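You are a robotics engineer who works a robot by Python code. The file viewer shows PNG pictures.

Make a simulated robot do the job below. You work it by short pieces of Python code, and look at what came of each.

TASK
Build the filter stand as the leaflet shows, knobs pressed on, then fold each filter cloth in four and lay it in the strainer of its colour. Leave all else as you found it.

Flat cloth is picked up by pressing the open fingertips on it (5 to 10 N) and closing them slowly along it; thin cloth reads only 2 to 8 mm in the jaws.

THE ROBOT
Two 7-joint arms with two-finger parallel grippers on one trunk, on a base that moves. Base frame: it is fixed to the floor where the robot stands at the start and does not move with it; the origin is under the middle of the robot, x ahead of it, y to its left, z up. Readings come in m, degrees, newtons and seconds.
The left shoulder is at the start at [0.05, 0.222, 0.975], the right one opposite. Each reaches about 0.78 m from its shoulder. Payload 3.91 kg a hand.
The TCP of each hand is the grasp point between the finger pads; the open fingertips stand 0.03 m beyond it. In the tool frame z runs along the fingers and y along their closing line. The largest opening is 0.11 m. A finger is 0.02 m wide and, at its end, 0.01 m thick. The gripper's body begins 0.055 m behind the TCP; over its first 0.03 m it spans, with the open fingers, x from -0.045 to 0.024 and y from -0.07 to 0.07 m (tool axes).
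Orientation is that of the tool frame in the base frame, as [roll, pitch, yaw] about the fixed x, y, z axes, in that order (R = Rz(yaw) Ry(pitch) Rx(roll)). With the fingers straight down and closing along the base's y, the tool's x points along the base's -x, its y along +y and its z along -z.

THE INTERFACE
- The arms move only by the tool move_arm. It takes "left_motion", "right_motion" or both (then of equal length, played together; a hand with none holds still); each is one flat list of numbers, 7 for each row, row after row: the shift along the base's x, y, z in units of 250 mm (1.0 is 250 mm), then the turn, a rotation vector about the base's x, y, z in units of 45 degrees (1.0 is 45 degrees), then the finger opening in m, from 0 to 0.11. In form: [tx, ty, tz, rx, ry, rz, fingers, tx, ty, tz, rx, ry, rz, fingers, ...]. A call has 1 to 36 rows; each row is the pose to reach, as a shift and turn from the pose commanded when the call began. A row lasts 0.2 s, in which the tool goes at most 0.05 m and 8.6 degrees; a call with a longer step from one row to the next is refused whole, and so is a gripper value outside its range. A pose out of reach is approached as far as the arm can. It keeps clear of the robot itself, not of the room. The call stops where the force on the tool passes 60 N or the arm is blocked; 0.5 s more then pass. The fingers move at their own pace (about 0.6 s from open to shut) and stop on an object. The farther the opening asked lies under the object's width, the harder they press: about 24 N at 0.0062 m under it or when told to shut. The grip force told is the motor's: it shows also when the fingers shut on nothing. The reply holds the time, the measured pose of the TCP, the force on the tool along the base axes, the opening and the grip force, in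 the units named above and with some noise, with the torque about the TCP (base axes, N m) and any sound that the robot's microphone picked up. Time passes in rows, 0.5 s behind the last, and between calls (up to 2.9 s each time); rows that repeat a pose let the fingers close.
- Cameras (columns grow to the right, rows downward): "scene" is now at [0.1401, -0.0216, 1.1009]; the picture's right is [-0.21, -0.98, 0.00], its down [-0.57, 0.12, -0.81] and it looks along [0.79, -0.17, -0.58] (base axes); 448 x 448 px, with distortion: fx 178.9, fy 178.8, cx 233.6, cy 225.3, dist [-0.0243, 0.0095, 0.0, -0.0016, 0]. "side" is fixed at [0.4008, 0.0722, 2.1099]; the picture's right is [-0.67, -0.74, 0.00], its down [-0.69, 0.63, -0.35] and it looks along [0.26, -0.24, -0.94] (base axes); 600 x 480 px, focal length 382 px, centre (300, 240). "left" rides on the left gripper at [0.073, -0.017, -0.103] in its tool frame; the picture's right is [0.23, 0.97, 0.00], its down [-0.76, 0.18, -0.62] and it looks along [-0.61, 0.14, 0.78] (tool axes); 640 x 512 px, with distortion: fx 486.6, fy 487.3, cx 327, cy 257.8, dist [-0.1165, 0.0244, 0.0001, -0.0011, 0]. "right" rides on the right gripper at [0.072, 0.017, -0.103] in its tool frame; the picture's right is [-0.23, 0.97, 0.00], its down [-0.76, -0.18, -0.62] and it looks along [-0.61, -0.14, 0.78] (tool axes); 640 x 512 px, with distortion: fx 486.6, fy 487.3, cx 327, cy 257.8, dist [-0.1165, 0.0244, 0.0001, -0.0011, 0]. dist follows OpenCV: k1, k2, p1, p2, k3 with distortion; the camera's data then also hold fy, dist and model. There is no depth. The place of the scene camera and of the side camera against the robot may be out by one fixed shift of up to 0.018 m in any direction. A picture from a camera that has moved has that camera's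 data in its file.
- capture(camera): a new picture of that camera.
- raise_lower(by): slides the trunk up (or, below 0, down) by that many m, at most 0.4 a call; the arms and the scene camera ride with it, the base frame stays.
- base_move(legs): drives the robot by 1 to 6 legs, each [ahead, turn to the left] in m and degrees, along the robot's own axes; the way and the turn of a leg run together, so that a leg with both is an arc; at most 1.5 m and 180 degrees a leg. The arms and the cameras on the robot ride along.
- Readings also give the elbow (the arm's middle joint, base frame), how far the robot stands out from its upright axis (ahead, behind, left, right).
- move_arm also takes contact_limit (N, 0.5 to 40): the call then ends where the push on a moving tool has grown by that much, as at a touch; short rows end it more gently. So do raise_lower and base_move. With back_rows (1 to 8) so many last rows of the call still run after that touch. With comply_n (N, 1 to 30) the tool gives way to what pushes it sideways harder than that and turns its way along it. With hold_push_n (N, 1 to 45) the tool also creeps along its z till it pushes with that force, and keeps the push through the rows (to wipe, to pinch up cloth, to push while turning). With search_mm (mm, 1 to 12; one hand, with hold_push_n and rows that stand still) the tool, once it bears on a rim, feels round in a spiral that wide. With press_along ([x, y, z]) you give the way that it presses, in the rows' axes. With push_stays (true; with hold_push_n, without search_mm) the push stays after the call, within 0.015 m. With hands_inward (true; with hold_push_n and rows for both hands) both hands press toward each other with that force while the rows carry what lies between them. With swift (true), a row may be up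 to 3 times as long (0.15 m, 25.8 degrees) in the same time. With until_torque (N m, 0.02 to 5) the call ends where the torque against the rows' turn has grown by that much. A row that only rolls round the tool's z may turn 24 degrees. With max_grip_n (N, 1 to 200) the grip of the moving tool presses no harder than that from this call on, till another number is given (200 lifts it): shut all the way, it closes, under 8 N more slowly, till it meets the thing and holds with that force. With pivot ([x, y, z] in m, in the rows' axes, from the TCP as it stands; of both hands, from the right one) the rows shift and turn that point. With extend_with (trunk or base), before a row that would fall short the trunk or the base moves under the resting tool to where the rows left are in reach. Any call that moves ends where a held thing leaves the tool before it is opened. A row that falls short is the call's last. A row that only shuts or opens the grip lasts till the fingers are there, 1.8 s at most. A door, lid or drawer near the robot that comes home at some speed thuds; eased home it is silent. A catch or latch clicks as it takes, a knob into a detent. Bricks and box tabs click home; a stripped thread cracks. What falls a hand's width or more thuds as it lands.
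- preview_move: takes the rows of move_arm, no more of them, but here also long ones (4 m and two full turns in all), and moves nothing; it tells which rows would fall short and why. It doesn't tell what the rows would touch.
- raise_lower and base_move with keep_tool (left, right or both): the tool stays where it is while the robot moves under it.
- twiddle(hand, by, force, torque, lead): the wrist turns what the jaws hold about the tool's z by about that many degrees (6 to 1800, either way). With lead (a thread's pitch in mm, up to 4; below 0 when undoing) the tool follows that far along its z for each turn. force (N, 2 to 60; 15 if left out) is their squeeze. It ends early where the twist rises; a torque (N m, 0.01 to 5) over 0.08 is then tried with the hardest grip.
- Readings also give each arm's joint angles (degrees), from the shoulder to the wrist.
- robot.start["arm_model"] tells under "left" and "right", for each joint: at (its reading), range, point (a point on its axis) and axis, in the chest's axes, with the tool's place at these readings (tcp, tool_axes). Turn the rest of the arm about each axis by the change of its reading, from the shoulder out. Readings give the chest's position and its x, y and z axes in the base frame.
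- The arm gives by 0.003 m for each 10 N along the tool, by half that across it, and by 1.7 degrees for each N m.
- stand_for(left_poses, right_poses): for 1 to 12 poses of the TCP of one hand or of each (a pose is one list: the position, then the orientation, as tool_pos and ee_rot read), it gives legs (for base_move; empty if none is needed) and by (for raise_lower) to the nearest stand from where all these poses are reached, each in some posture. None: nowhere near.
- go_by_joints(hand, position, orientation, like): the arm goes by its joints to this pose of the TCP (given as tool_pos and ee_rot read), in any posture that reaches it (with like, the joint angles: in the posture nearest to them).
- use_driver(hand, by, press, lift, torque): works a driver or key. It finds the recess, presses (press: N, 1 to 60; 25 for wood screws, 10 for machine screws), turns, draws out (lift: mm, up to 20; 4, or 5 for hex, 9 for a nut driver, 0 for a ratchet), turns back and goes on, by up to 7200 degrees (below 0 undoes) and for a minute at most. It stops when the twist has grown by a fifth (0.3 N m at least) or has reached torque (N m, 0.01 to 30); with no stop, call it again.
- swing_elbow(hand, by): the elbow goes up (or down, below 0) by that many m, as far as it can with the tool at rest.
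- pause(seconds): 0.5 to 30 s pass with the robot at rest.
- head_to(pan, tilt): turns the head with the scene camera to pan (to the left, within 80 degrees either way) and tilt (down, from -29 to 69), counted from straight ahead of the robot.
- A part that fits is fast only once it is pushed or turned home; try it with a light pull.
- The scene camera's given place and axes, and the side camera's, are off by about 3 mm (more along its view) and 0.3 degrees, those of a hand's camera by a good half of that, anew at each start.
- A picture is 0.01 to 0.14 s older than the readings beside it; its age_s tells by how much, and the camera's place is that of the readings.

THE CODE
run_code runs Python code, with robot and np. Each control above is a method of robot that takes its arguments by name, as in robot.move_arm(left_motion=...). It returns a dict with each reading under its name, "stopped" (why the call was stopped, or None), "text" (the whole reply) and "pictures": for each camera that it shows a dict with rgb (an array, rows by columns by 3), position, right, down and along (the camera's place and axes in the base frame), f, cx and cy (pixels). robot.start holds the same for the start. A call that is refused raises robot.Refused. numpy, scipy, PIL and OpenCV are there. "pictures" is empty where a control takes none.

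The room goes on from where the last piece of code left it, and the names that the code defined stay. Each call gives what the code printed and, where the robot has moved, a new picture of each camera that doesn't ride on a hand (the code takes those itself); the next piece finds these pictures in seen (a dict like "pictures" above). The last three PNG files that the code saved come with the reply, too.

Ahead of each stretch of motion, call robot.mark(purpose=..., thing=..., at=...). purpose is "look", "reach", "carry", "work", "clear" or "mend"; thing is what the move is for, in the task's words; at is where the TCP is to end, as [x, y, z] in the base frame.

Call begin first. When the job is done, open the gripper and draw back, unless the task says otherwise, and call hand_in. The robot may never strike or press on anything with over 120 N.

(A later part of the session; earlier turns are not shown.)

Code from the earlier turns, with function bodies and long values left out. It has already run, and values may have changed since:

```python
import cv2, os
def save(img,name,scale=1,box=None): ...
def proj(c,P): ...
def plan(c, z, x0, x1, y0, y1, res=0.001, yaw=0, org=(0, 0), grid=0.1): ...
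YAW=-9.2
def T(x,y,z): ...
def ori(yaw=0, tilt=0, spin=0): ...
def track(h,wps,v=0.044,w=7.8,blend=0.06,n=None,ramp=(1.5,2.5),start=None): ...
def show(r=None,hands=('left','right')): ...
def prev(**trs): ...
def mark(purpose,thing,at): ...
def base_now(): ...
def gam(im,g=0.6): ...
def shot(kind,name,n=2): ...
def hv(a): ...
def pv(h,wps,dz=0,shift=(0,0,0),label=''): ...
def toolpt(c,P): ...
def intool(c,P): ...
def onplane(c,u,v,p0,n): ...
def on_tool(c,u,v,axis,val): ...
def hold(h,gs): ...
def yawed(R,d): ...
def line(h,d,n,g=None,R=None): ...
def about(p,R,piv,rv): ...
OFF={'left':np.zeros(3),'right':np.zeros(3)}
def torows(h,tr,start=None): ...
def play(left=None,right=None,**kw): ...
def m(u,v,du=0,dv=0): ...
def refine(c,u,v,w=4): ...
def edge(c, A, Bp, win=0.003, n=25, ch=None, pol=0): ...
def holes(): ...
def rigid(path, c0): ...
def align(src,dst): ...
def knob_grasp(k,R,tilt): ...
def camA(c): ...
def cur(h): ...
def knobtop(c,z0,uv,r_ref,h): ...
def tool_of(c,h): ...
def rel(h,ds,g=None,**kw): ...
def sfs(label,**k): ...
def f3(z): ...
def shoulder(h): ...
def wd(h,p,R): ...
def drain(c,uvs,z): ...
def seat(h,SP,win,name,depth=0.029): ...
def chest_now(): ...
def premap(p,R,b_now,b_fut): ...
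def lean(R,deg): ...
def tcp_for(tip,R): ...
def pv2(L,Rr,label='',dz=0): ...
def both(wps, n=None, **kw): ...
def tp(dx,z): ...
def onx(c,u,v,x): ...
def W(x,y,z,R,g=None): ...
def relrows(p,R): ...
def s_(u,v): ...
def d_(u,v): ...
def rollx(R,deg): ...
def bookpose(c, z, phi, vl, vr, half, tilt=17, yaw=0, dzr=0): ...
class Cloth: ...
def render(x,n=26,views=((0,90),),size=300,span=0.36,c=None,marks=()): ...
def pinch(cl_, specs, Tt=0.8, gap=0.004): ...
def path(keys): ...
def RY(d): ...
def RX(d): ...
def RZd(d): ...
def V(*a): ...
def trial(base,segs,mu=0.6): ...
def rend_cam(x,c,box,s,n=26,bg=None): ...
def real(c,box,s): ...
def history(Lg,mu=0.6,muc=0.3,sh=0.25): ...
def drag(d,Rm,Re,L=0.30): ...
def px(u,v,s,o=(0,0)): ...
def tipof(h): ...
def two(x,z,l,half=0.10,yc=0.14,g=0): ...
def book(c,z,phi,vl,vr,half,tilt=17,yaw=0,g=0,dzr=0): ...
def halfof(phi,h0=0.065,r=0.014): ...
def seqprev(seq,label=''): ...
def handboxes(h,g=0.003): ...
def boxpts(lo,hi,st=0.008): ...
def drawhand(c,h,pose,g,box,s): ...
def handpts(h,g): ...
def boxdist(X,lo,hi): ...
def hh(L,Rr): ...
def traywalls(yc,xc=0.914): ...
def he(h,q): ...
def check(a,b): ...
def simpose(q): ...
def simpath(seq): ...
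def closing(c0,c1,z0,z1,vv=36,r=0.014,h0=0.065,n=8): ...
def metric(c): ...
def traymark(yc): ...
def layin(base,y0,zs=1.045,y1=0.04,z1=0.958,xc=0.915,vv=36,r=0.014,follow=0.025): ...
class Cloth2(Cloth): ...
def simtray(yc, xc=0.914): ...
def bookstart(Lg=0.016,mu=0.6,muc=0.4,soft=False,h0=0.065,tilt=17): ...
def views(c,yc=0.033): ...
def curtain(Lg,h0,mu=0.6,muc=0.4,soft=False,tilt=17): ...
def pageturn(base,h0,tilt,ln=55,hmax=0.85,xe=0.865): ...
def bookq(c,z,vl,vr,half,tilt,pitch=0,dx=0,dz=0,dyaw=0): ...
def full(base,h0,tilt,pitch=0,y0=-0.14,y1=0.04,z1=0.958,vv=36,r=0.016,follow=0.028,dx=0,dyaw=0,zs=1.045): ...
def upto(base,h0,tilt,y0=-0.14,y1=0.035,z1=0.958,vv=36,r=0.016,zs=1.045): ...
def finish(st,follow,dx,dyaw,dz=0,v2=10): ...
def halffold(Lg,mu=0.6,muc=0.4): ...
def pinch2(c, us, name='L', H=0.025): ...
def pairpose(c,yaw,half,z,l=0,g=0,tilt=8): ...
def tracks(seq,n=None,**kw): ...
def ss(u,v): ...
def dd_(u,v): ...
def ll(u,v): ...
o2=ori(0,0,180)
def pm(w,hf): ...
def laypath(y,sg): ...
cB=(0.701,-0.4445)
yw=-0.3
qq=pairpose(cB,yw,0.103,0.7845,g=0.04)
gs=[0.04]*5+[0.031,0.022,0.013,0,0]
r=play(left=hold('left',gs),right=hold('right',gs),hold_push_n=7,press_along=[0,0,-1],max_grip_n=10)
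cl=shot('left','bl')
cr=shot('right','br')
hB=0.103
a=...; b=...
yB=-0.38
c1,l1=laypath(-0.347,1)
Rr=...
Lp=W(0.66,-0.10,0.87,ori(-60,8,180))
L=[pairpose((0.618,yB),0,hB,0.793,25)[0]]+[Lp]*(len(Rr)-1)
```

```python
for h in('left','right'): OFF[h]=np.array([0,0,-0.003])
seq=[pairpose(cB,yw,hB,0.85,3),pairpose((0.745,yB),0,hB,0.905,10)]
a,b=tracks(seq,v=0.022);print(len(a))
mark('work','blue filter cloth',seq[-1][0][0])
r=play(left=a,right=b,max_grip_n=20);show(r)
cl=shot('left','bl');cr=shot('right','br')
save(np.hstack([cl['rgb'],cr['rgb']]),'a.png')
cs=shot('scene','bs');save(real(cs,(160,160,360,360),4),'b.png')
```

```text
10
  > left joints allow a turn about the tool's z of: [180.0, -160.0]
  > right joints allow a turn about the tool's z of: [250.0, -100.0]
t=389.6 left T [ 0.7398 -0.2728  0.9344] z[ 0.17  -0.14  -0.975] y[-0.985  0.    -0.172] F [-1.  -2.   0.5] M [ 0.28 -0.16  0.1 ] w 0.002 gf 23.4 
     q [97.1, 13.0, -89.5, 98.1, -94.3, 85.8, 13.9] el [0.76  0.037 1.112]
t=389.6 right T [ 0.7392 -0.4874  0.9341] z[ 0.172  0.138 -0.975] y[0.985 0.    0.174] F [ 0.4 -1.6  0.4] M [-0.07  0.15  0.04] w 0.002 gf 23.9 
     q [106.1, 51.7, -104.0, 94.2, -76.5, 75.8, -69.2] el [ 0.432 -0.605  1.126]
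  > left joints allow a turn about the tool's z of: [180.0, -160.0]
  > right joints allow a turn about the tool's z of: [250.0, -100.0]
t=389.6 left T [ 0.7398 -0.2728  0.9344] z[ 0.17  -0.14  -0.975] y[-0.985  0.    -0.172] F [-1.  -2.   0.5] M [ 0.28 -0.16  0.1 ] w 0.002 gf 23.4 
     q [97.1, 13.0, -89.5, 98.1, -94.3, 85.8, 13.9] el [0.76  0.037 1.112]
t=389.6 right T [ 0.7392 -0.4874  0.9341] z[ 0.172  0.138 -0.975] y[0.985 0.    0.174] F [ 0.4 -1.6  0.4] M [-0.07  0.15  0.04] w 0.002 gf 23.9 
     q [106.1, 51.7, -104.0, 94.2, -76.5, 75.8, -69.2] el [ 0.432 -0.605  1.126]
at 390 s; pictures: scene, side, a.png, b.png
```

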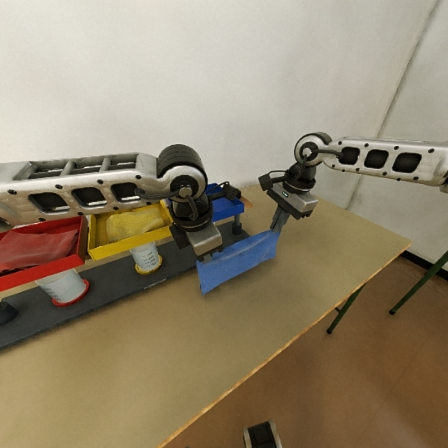

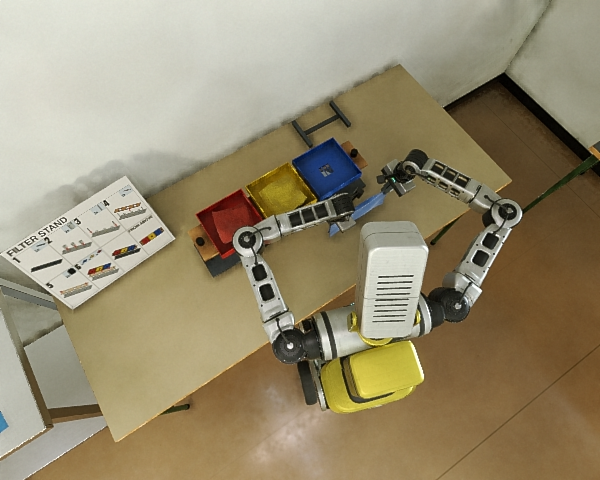

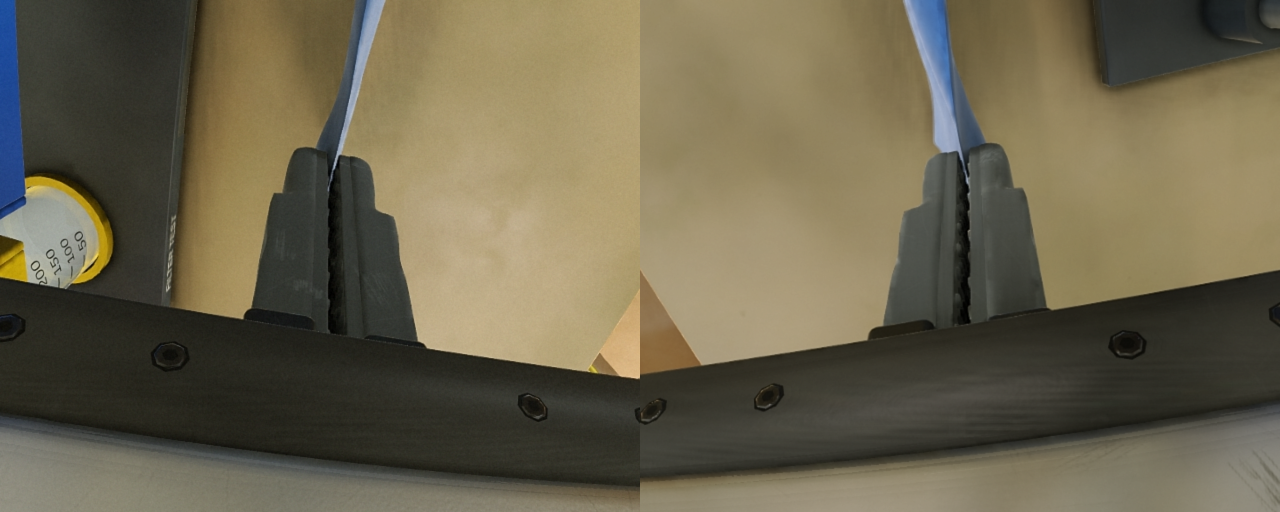

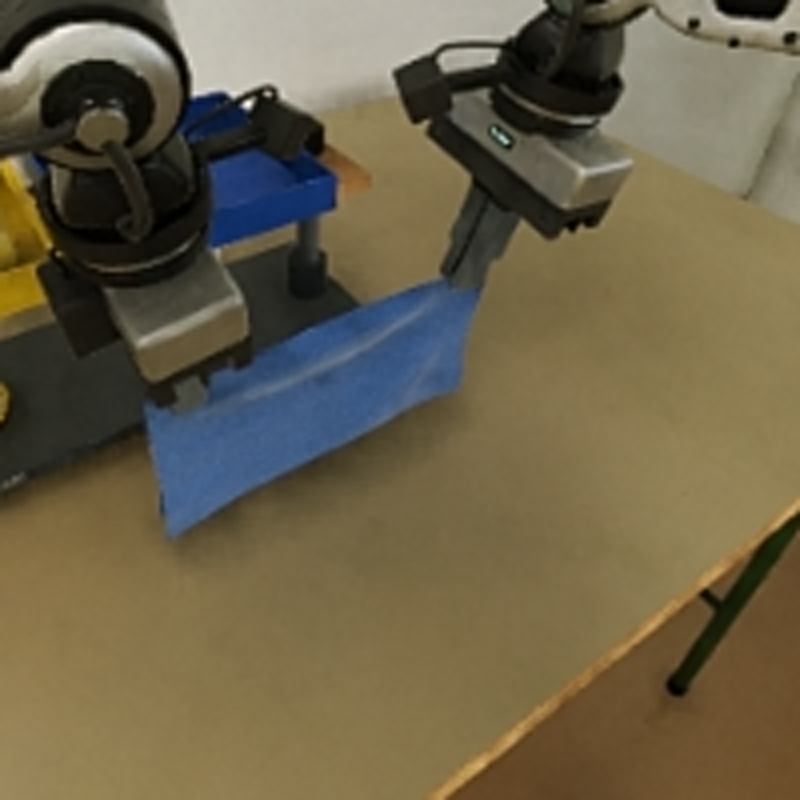

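```python
seq=[pairpose((0.722,yB),0,hB,0.885,13),pairpose((0.642,yB),0,hB,0.808,22),pairpose((0.618,yB),0,hB,0.793,25)]
a,b=tracks(seq,v=0.017);print(len(a))
mark('work','blue filter cloth',seq[-1][0][0])
r=play(left=a,right=b);show(r)
cl=shot('left','bl');cr=shot('right','br');cs=shot('scene','bs')
save(np.hstack([cl['rgb'],cr['rgb']]),'a.png')
save(np.hstack([plan(c,0.783,0.54,0.80,-0.54,-0.22,0.0007,yaw=YAW,grid=0.05) for c in (cl,cr,cs)]),'b.png')
```

```text
13
  > left joints allow a turn about the tool's z of: [230.0, -140.0]
  > right joints allow a turn about the tool's z of: [230.0, -110.0]
t=393.2 left T [ 0.6055 -0.2729  0.8197] z[ 0.415 -0.143 -0.899] y[-0.908 -0.001 -0.419] F [ 0.5 -1.2  0.7] M [ 0.21 -0.02  0.06] w 0.002 gf 23.9 
     q [89.1, -5.7, -106.4, 114.7, -119.7, 90.0, 51.7] el [ 0.73  -0.054  1.065]
t=393.2 right T [ 0.6061 -0.4875  0.8201] z[ 0.415  0.139 -0.899] y[ 0.908 -0.001  0.419] F [ 0.3 -0.8  1. ] M [ 0.32  0.11 -0.1 ] w 0.002 gf 23.6 
     q [92.6, 84.1, -111.9, 129.2, -107.4, 49.4, -61.7] el [ 0.273 -0.625  1.07 ]
  > left joints allow a turn about the tool's z of: [230.0, -140.0]
  > right joints allow a turn about the tool's z of: [230.0, -110.0]
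t=393.2 left T [ 0.6055 -0.2729  0.8197] z[ 0.415 -0.143 -0.899] y[-0.908 -0.001 -0.419] F [ 0.5 -1.2  0.7] M [ 0.21 -0.02  0.06] w 0.002 gf 23.9 
     q [89.1, -5.7, -106.4, 114.7, -119.7, 90.0, 51.7] el [ 0.73  -0.054  1.065]
t=393.2 right T [ 0.6061 -0.4875  0.8201] z[ 0.415  0.139 -0.899] y[ 0.908 -0.001  0.419] F [ 0.3 -0.8  1. ] M [ 0.32  0.11 -0.1 ] w 0.002 gf 23.6 
     q [92.6, 84.1, -111.9, 129.2, -107.4, 49.4, -61.7] el [ 0.273 -0.625  1.07 ]
at 393 s; pictures: scene, side, a.png, b.png
```

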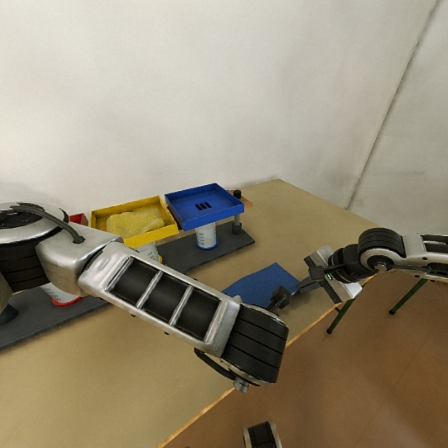

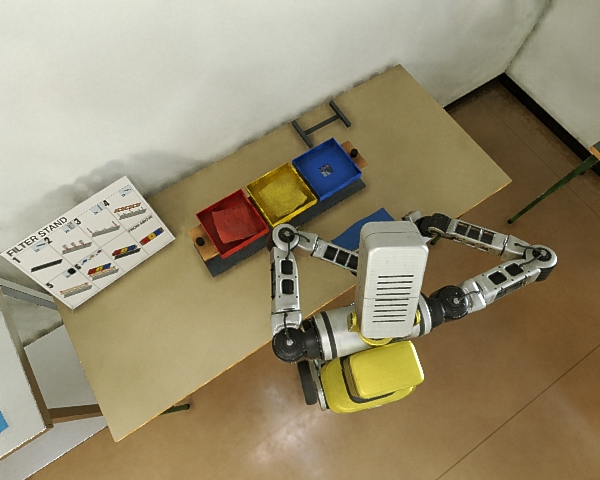

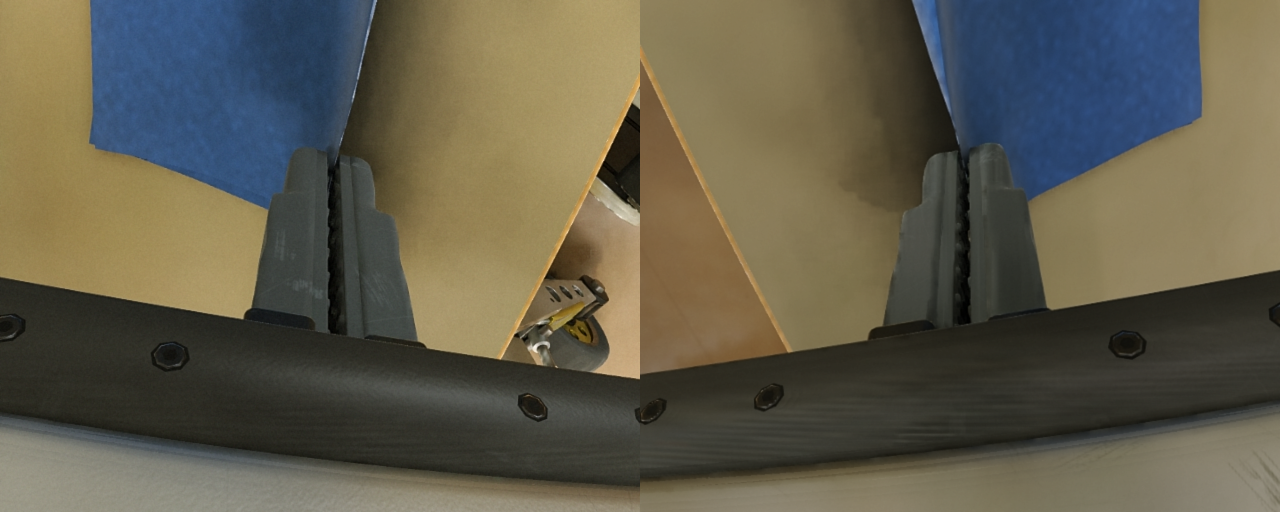

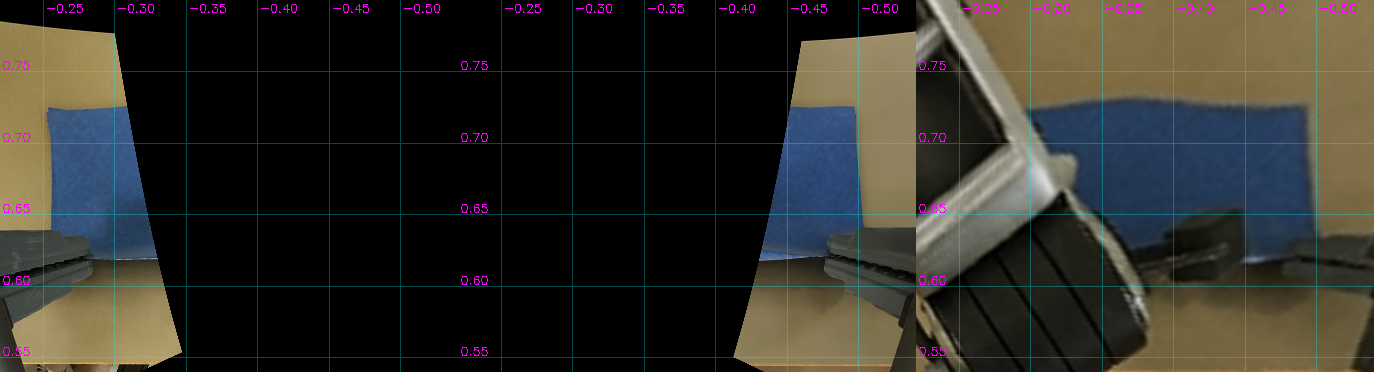

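```python
rl={}
for h in('left','right'):
    p,R=cur(h);rl[h]=relrows(p,R)+[(p+T(-0.022,0,0.022),R,0.024)]
mark('clear','blue filter cloth',rl['left'][-1][0])
r=play(left=rl['left'],right=rl['right']);show(r)
cl=shot('left','bl');cr=shot('right','br');cs=shot('scene','bs')
save(np.hstack([cl['rgb'],cr['rgb']]),'a.png')
save(np.hstack([plan(c,0.783,0.54,0.80,-0.54,-0.22,0.0007,yaw=YAW,grid=0.05) for c in (cl,cr,cs)]),'b.png')
```

```text
> left joints allow a turn about the tool's z of: [230.0, -130.0]
  > right joints allow a turn about the tool's z of: [230.0, -100.0]
t=395.3 left T [ 0.5834 -0.2729  0.8419] z[ 0.417 -0.139 -0.898] y[-0.907 -0.002 -0.421] F [ 0.2 -0.9 -0.1] M [ 0.1  -0.08  0.11] w 0.025 gf 0.0 
     q [90.4, -8.5, -102.8, 116.4, -116.2, 94.1, 54.3] el [ 0.723 -0.067  1.073]
t=395.3 right T [ 0.5838 -0.4874  0.8421] z[ 0.415  0.139 -0.899] y[ 0.908 -0.001  0.419] F [ 1.1 -0.9 -0.5] M [ 0.13  0.17 -0.02] w 0.0248 gf 0.1 
     q [94.3, 90.3, -109.2, 133.9, -104.2, 53.6, -64.7] el [ 0.242 -0.619  1.07 ]
  > left joints allow a turn about the tool's z of: [230.0, -130.0]
  > right joints allow a turn about the tool's z of: [230.0, -100.0]
t=395.3 left T [ 0.5834 -0.2729  0.8419] z[ 0.417 -0.139 -0.898] y[-0.907 -0.002 -0.421] F [ 0.2 -0.9 -0.1] M [ 0.1  -0.08  0.11] w 0.025 gf 0.0 
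     q [90.4, -8.5, -102.8, 116.4, -116.2, 94.1, 54.3] el [ 0.723 -0.067  1.073]
t=395.3 right T [ 0.5838 -0.4874  0.8421] z[ 0.415  0.139 -0.899] y[ 0.908 -0.001  0.419] F [ 1.1 -0.9 -0.5] M [ 0.13  0.17 -0.02] w 0.0248 gf 0.1 
     q [94.3, 90.3, -109.2, 133.9, -104.2, 53.6, -64.7] el [ 0.242 -0.619  1.07 ]
at 395 s; pictures: scene, side, a.png, b.png
```

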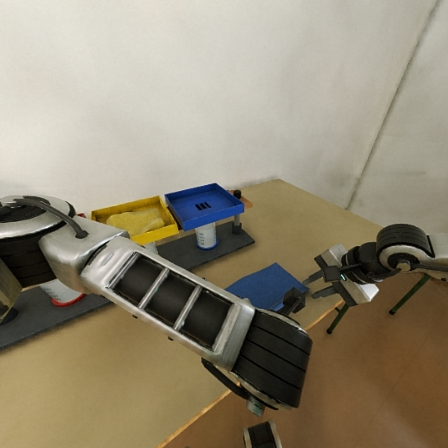

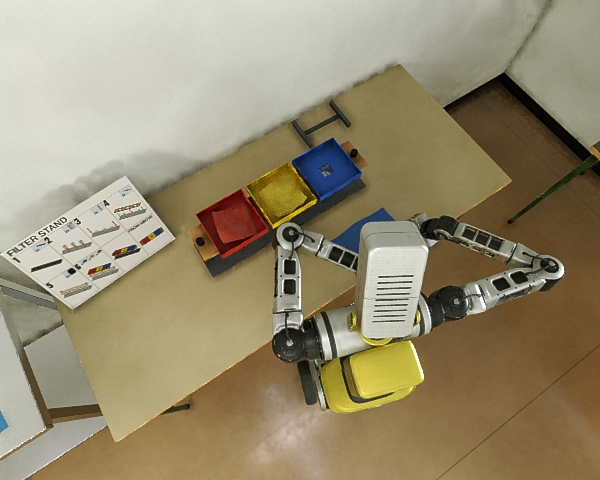

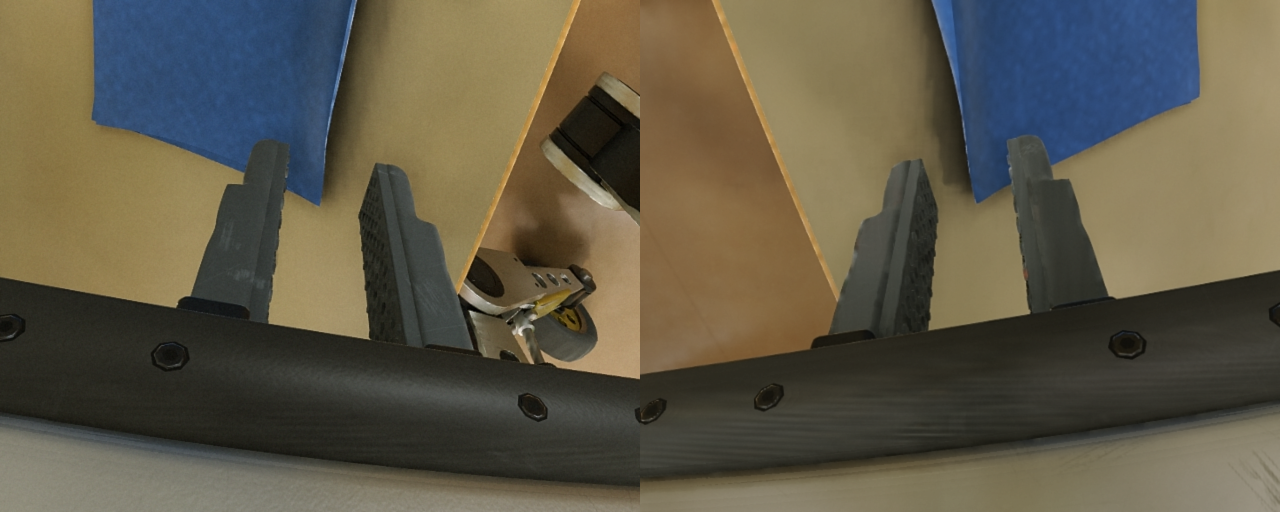

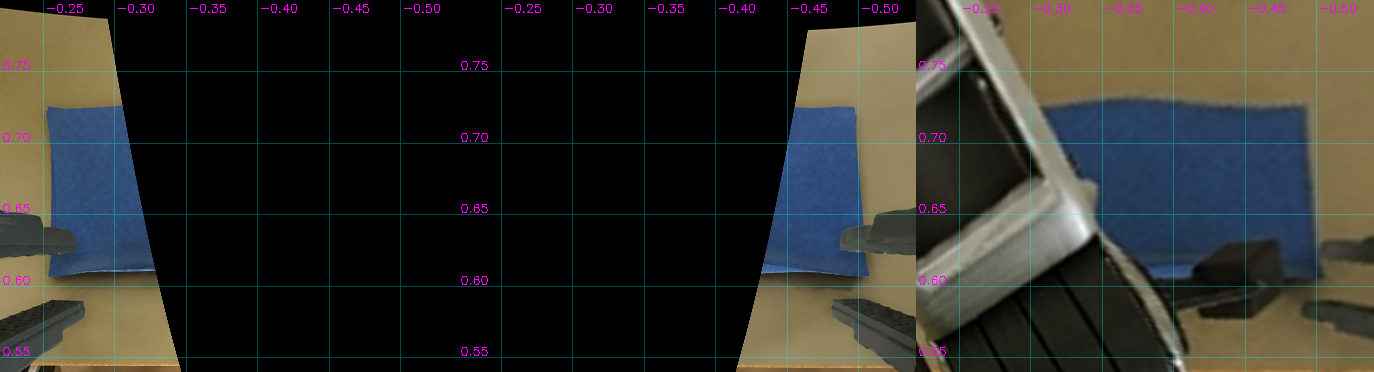

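```python
yc=-0.3825;xc=0.666
Lp=W(0.66,-0.08,0.88,ori(-65,8,180),0.04)
a=track('left',[W(0.60,-0.22,0.85,lean(ori(-85,8,180),18),0.03),Lp])
b=track('right',[W(0.615,-0.465,0.845,lean(ori(68,6,180),16),0.035),W(xc,yc,0.835,o2,0.066)])
n=max(len(a),len(b));print(len(a),len(b))
a=a+[a[-1]]*(n-len(a));b=b+[b[-1]]*(n-len(b))
d=check(a,b);prev(left=a,right=b)
```

```text
8 15
min hand-hand, L-stand, L-table, R-stand, R-table [0.0462 0.0978 0.0316 0.058  0.0283] rows [ 0  7  0 14  0]
PREVIEW {'left': 15, 'right': 15} every row is in reach
at 395 s; pictures: scene, side
```

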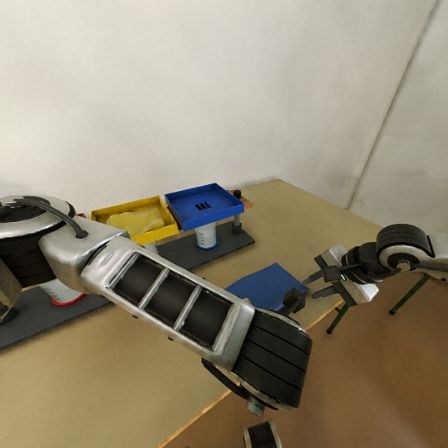

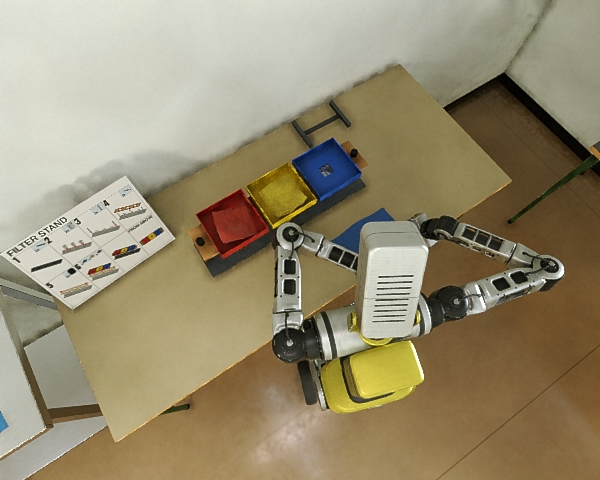

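```python
mark('reach','blue filter cloth',b[-1][0])
r=play(left=a,right=b);show(r)
cr=shot('right','br');cs=shot('scene','bs')
save(cr['rgb'],'a.png')
save(np.hstack([plan(c,0.783,0.54,0.80,-0.54,-0.22,0.0005,yaw=YAW,grid=0.05) for c in (cr,cs)]),'b.png');print(tipof('right'))
```

```text
> left joints allow a turn about the tool's z of: [210.0, -120.0]
  > right joints allow a turn about the tool's z of: [120.0, -220.0]
t=398.7 left T [ 0.6579 -0.0759  0.9092] z[ 0.063 -0.128 -0.99 ] y[-0.907 -0.421 -0.003] F [-1.1 -0.9  0.6] M [ 0.18 -0.08  0.03] w 0.0391 gf 0.0 
     q [91.1, 49.7, -84.6, 142.2, -90.8, 87.7, 46.6] el [0.735 0.222 1.079]
t=398.7 right T [ 0.6664 -0.3821  0.8653] z[-0.002 -0.005 -1.   ] y[ 0.007 -1.     0.005] F [-0.8 -1.3  1.5] M [ 0.   -0.13 -0.02] w 0.067 gf 0.2 
     q [99.3, 44.3, -104.6, 115.0, -87.5, 80.1, 50.1] el [ 0.471 -0.588  1.105]
  > left joints allow a turn about the tool's z of: [210.0, -120.0]
  > right joints allow a turn about the tool's z of: [120.0, -220.0]
t=398.7 left T [ 0.6579 -0.0759  0.9092] z[ 0.063 -0.128 -0.99 ] y[-0.907 -0.421 -0.003] F [-1.1 -0.9  0.6] M [ 0.18 -0.08  0.03] w 0.0391 gf 0.0 
     q [91.1, 49.7, -84.6, 142.2, -90.8, 87.7, 46.6] el [0.735 0.222 1.079]
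t=398.7 right T [ 0.6664 -0.3821  0.8653] z[-0.002 -0.005 -1.   ] y[ 0.007 -1.     0.005] F [-0.8 -1.3  1.5] M [ 0.   -0.13 -0.02] w 0.067 gf 0.2 
     q [99.3, 44.3, -104.6, 115.0, -87.5, 80.1, 50.1] el [ 0.471 -0.588  1.105]
[ 0.6663 -0.3823  0.8353]
at 399 s; pictures: scene, side, a.png, b.png
```

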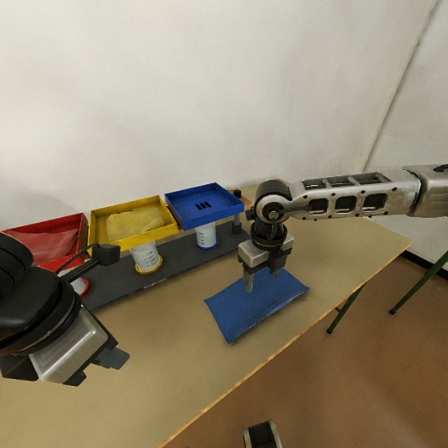

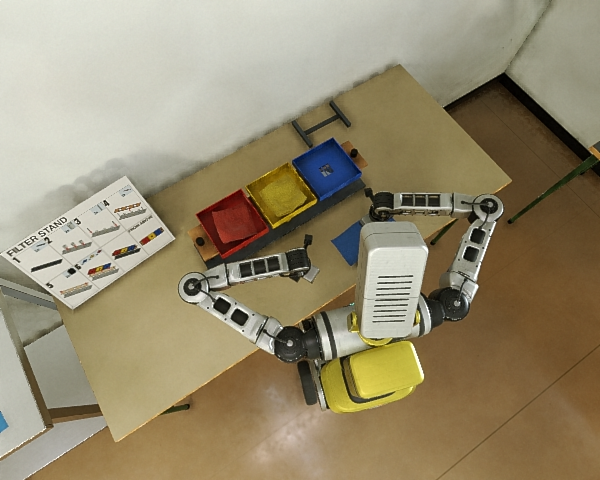

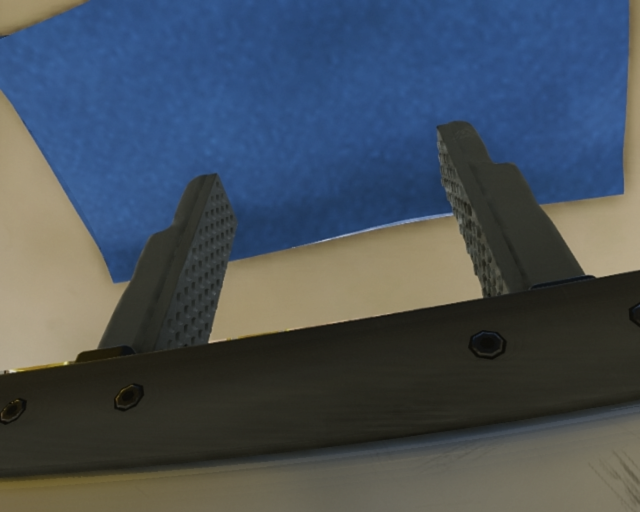

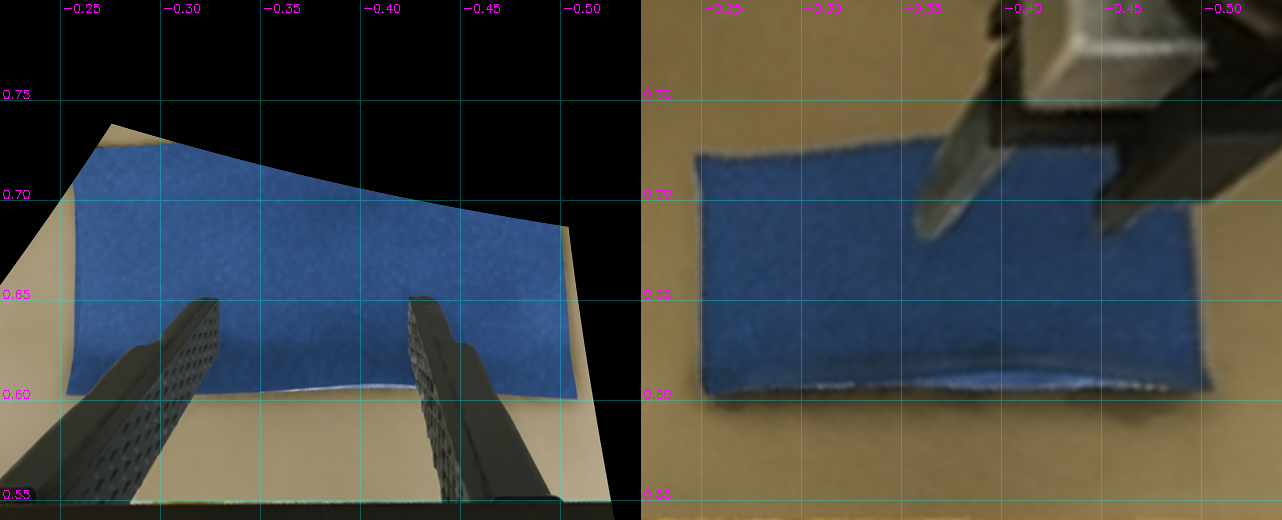

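```python
yc=-0.3845;xc=0.667
b=track('right',[W(xc,yc,0.784,o2,0.066)],n=4)
mark('reach','blue filter cloth',b[-1][0])
r=play(right=b)
gs=[0.066]*5+[0.057,0.048,0.039,0.030,0.021,0.013,0,0]
mark('work','blue filter cloth',b[-1][0])
r=play(right=hold('right',gs),hold_push_n=8,press_along=[0,0,-1],max_grip_n=10);show(r)
cr=shot('right','br');cs=shot('scene','bs')
save(cr['rgb'],'a.png');save(real(cs,(180,220,340,380),5),'b.png');print(tipof('right'))
```

```text
> right joints allow a turn about the tool's z of: [120.0, -220.0]
t=400.0 right T [ 0.6665 -0.3848  0.8136] z[ 0.003  0.002 -1.   ] y[ 0.    -1.    -0.002] F [ 0.3 -0.4  1. ] M [-0.05 -0.1   0.11] w 0.067 gf 0.0 
     q [94.1, 43.7, -108.8, 113.4, -93.8, 73.9, 50.7] el [ 0.475 -0.588  1.084]
  > right joints allow a turn about the tool's z of: [120.0, -220.0]
t=405.5 right T [ 0.6675 -0.3847  0.8101] z[-0.002  0.002 -1.   ] y[-0.002 -1.    -0.002] F [-1.5 -0.7  7.1] M [-0.09 -0.14  0.04] w 0.0103 gf 8.4 
     q [93.4, 43.3, -108.7, 112.7, -94.0, 74.0, 50.5] el [ 0.477 -0.587  1.081]
  > right joints allow a turn about the tool's z of: [120.0, -220.0]
t=405.5 left T [ 0.6577 -0.0758  0.9092] z[ 0.064 -0.129 -0.99 ] y[-0.907 -0.421 -0.003] F [-1.1 -1.   0.7] M [ 0.21 -0.09  0.03] w 0.0391 gf 0.0 
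     q [91.0, 49.7, -84.7, 142.2, -90.9, 87.7, 46.6] el [0.735 0.222 1.079]
t=405.5 right T [ 0.6675 -0.3847  0.8101] z[-0.002  0.002 -1.   ] y[-0.002 -1.    -0.002] F [-1.5 -0.7  7.1] M [-0.09 -0.14  0.04] w 0.0103 gf 8.4 
     q [93.4, 43.3, -108.7, 112.7, -94.0, 74.0, 50.5] el [ 0.477 -0.587  1.081]
[ 0.6674 -0.3846  0.7801]
at 406 s; pictures: scene, side, a.png, b.png
```

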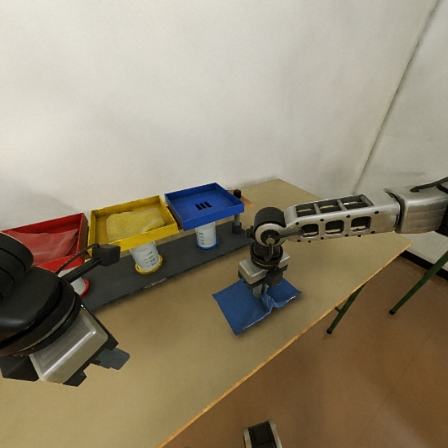

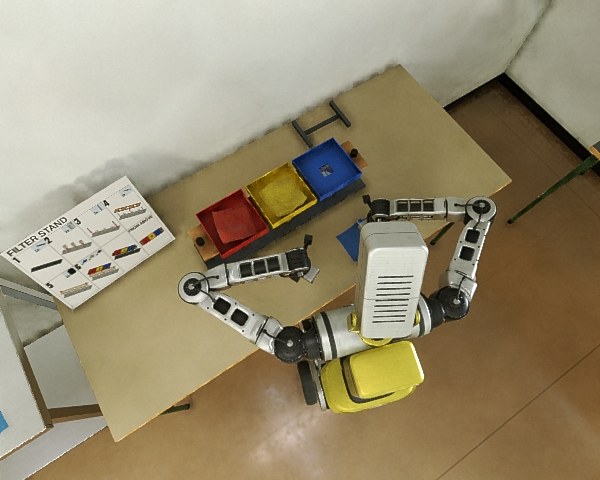

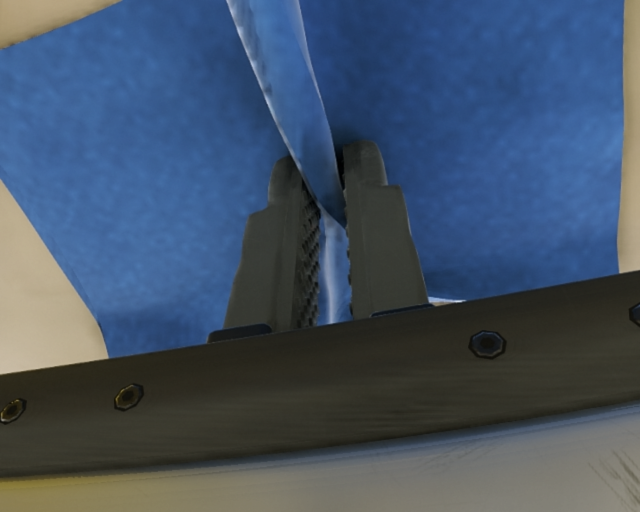

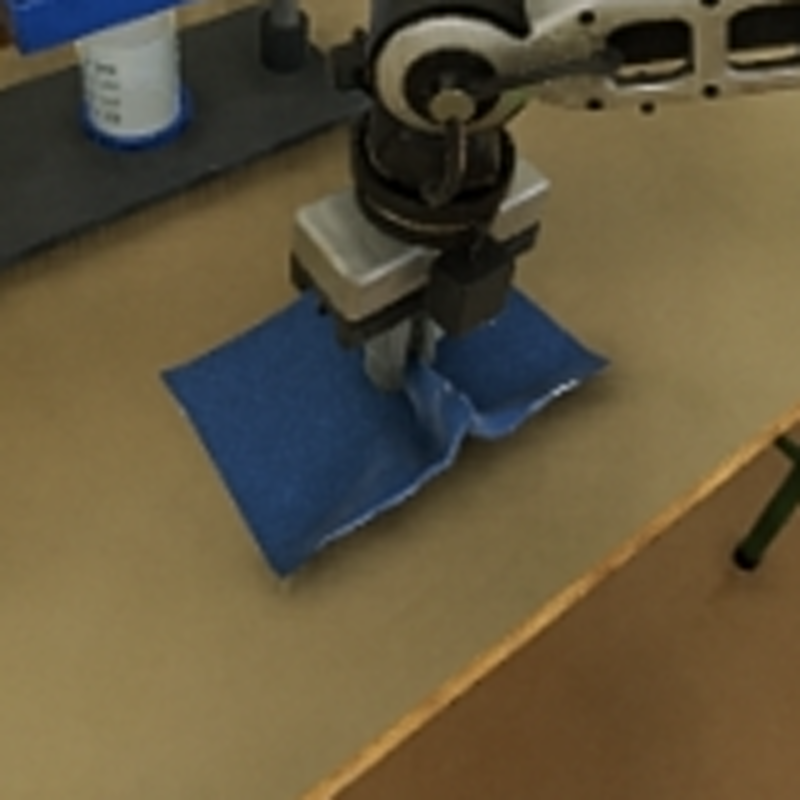

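```python
p,R=cur('right')
mark('mend','blue filter cloth',p)
gs=[0.0,0.016,0.025,0.034,0.043,0.052,0.060,0.066,0.066]
r=play(right=hold('right',gs),hold_push_n=7,press_along=[0,0,-1]);show(r)
cr=shot('right','br');cs=shot('scene','bs')
save(cr['rgb'],'a.png');save(real(cs,(180,220,340,380),5),'b.png');print(tipof('right'))
save(np.hstack([plan(c,0.783,0.54,0.80,-0.54,-0.22,0.0005,yaw=YAW,grid=0.05) for c in (cr,cs)]),'c.png')
```

```text
> right joints allow a turn about the tool's z of: [120.0, -220.0]
t=413.5 right T [ 0.667  -0.3844  0.8099] z[ 0.005 -0.    -1.   ] y[-0.007 -1.    -0.   ] F [-0.5  1.1  8.2] M [-0.13 -0.14 -0.01] w 0.0652 gf 0.0 
     q [93.3, 43.5, -108.7, 113.2, -94.6, 73.8, 51.2] el [ 0.476 -0.587  1.081]
  > right joints allow a turn about the tool's z of: [120.0, -220.0]
t=413.5 left T [ 0.6579 -0.0757  0.9093] z[ 0.064 -0.129 -0.99 ] y[-0.907 -0.421 -0.003] F [-1.  -1.1  0.9] M [ 0.22 -0.09  0.04] w 0.0391 gf 0.1 
     q [91.0, 49.7, -84.7, 142.2, -90.9, 87.7, 46.6] el [0.735 0.222 1.079]
t=413.5 right T [ 0.667  -0.3844  0.8099] z[ 0.005 -0.    -1.   ] y[-0.007 -1.    -0.   ] F [-0.5  1.1  8.2] M [-0.13 -0.14 -0.01] w 0.0652 gf 0.0 
     q [93.3, 43.5, -108.7, 113.2, -94.6, 73.8, 51.2] el [ 0.476 -0.587  1.081]
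[ 0.6672 -0.3844  0.7799]
at 414 s; pictures: scene, side, a.png, b.png, c.png
```

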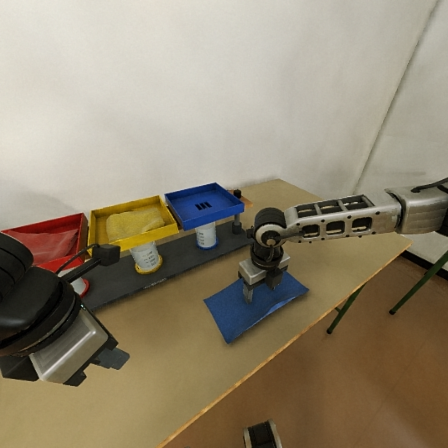

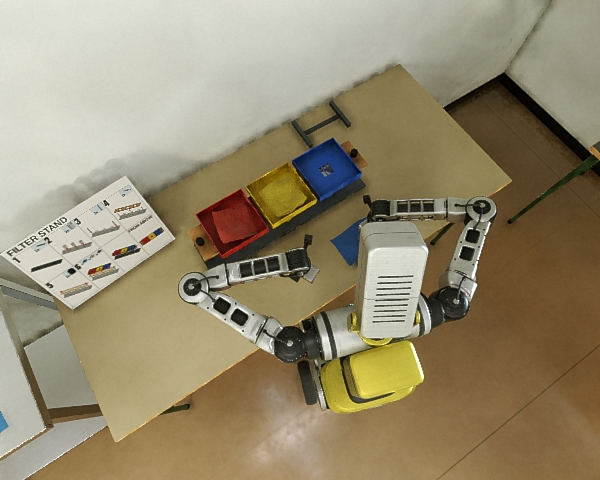

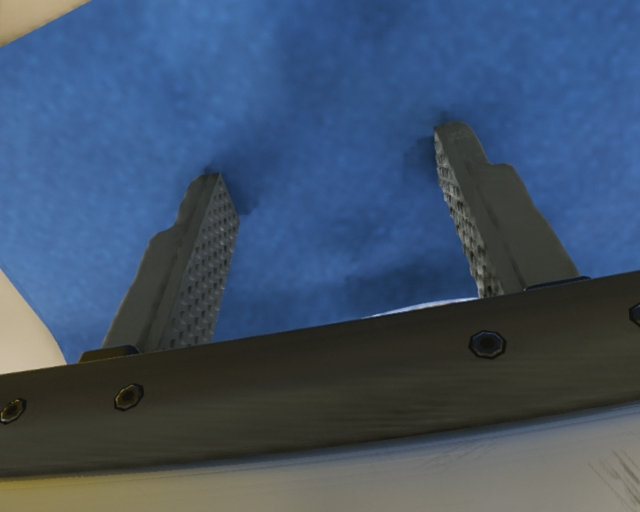

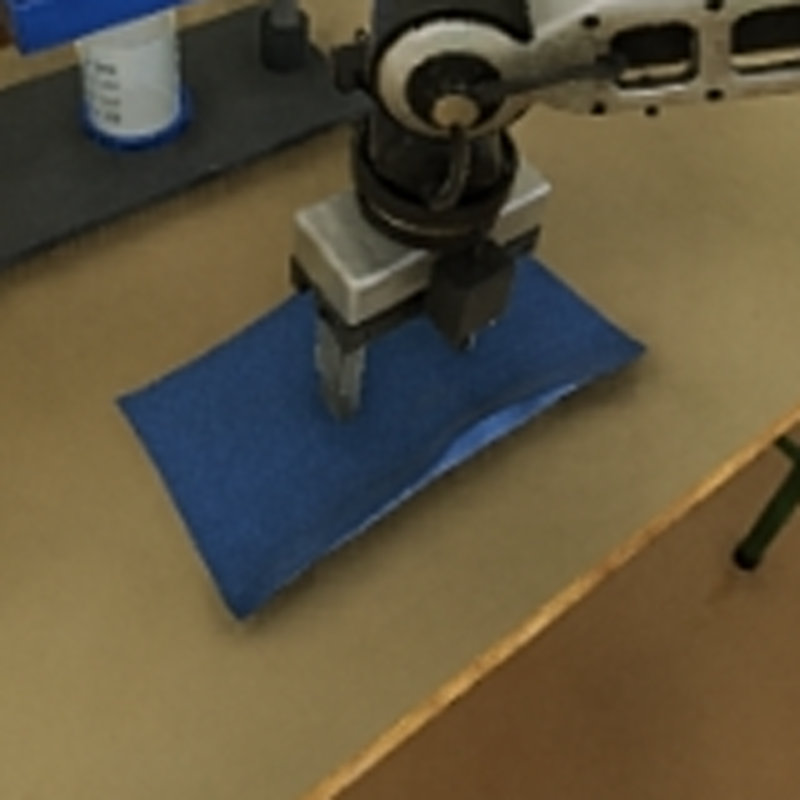

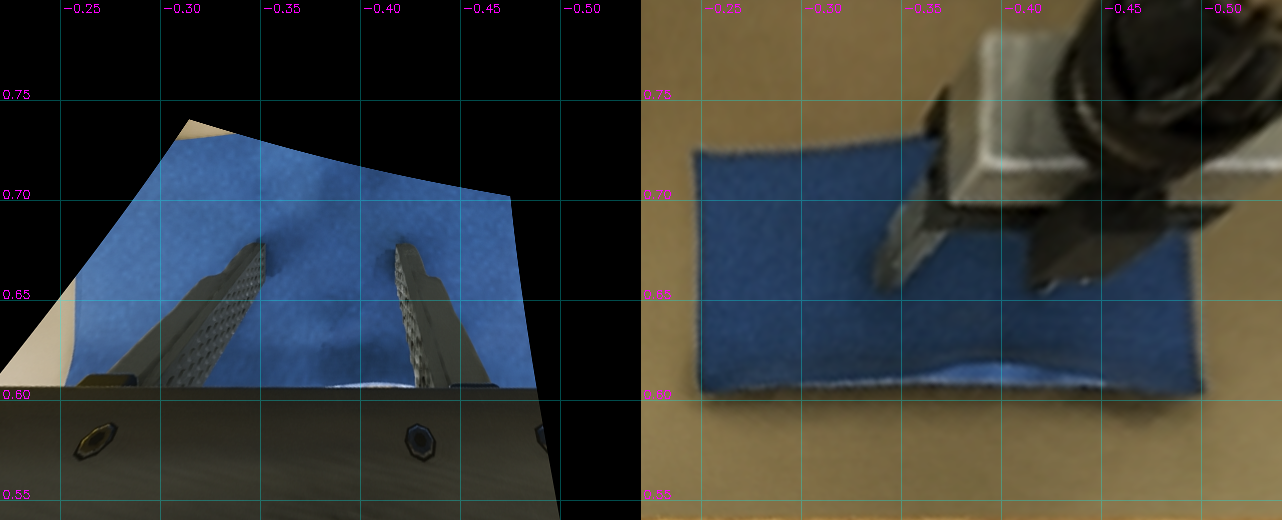

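```python
yc=-0.3788
OFF['right']=np.array([0,0,-0.004])
b=[W(xc,-0.3844,0.789,o2,0.066),W(xc,-0.3815,0.792,o2,0.066),W(xc,yc,0.789,o2,0.066),W(xc,yc,0.784,o2,0.066)]
mark('mend','blue filter cloth',b[-1][0])
r=play(right=b);print(tipof('right'))
gs=[0.066]*5+[0.057,0.048,0.039,0.030,0.021,0.013,0,0]
mark('work','blue filter cloth',b[-1][0])
r=play(right=hold('right',gs),hold_push_n=8,press_along=[0,0,-1],max_grip_n=10)
cr=shot('right','br');cs=shot('scene','bs')
save(cr['rgb'],'a.png');save(real(cs,(180,220,340,380),5),'b.png');print(tipof('right'))
```

```text
> right joints allow a turn about the tool's z of: [120.0, -220.0]
t=415.4 right T [ 0.6671 -0.3785  0.8147] z[-0.002  0.005 -1.   ] y[ 0.002 -1.    -0.005] F [0.7 0.9 0.7] M [-0.19  0.11  0.15] w 0.0657 gf 0.1 
     q [93.5, 42.8, -107.9, 113.3, -93.5, 74.6, 51.3] el [ 0.48  -0.585  1.082]
[ 0.667  -0.3783  0.7847]
  > right joints allow a turn about the tool's z of: [120.0, -220.0]
t=425.6 right T [ 0.667  -0.3783  0.8099] z[ 0.003  0.002 -1.   ] y[ 0.005 -1.    -0.002] F [ 1.6 -0.5  6.8] M [-0.07  0.17 -0.06] w 0.0112 gf 10.8 
     q [92.7, 42.8, -107.8, 113.3, -94.7, 74.4, 51.4] el [ 0.48  -0.585  1.078]
[ 0.6671 -0.3782  0.7799]
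at 426 s; pictures: scene, side, a.png, b.png
```

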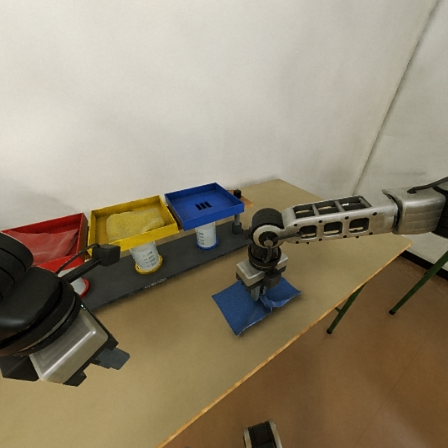

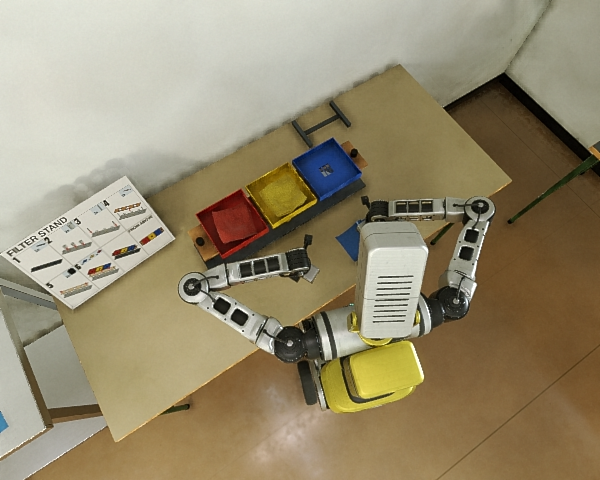

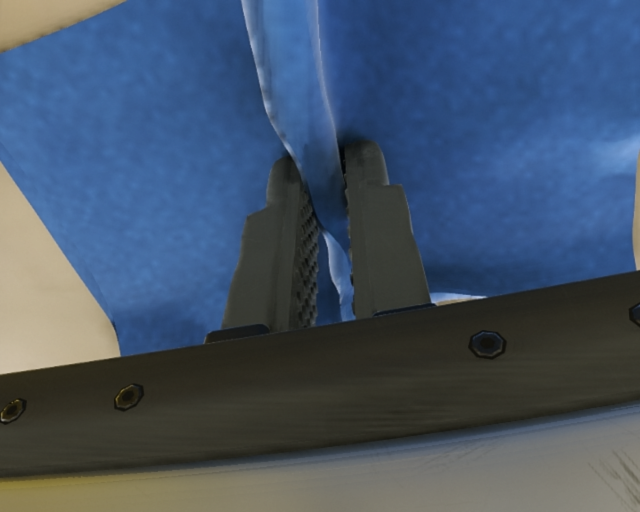

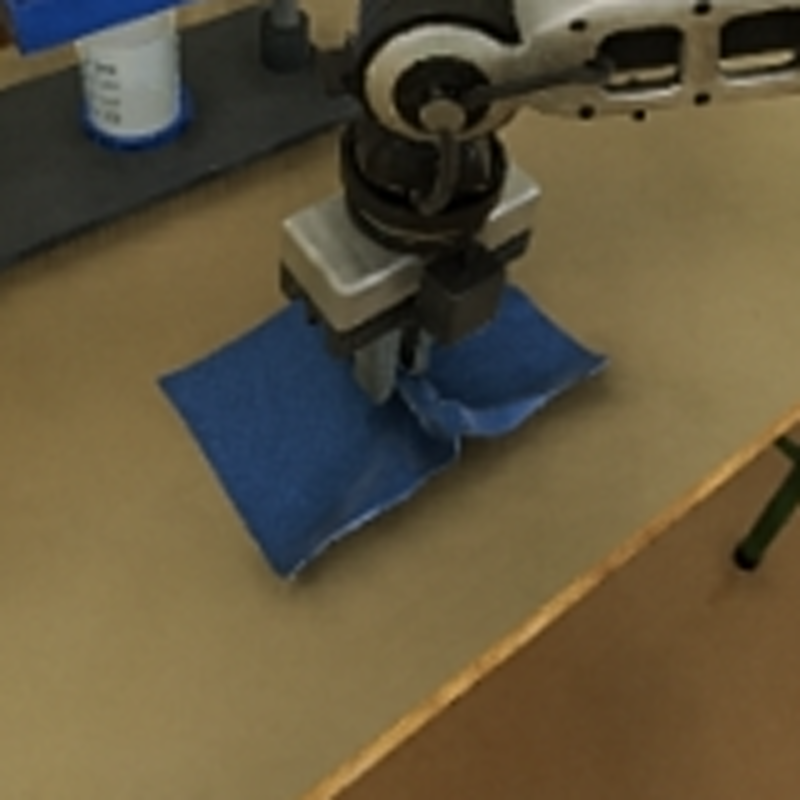

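```python
p,R=cur('right')
im=gam(real(cr,(220,0,440,340),3),0.7) if True else None
im=np.ascontiguousarray(im)
for sx in (0.01,-0.01):
  for sy in (-0.0062,0.0062):
    for hgt in np.arange(0,0.041,0.005):
        Pp=p+R@np.array([sx,sy,0.03-hgt]);u=proj(cr,Pp[None])[0]
        u=((u-[220,0])*3).astype(int);cv2.circle(im,tuple(u),2,(255,0,0) if sx>0 else (0,255,0),-1)
        if round(hgt*1000)%10==0: cv2.putText(im,'%d'%round(hgt*1000),(u[0]+(5 if sy>0 else -25),u[1]),0,0.4,(255,255,0),1)
save(im,'a.png')
save(np.hstack([plan(c,0.783,0.54,0.80,-0.54,-0.22,0.0005,yaw=YAW,grid=0.05) for c in (cr,cs)]),'c.png')
cl=shot('left','bl');save(cl['rgb'],'b.png')
```

```text
at 426 s; pictures: a.png, c.png, b.png
```

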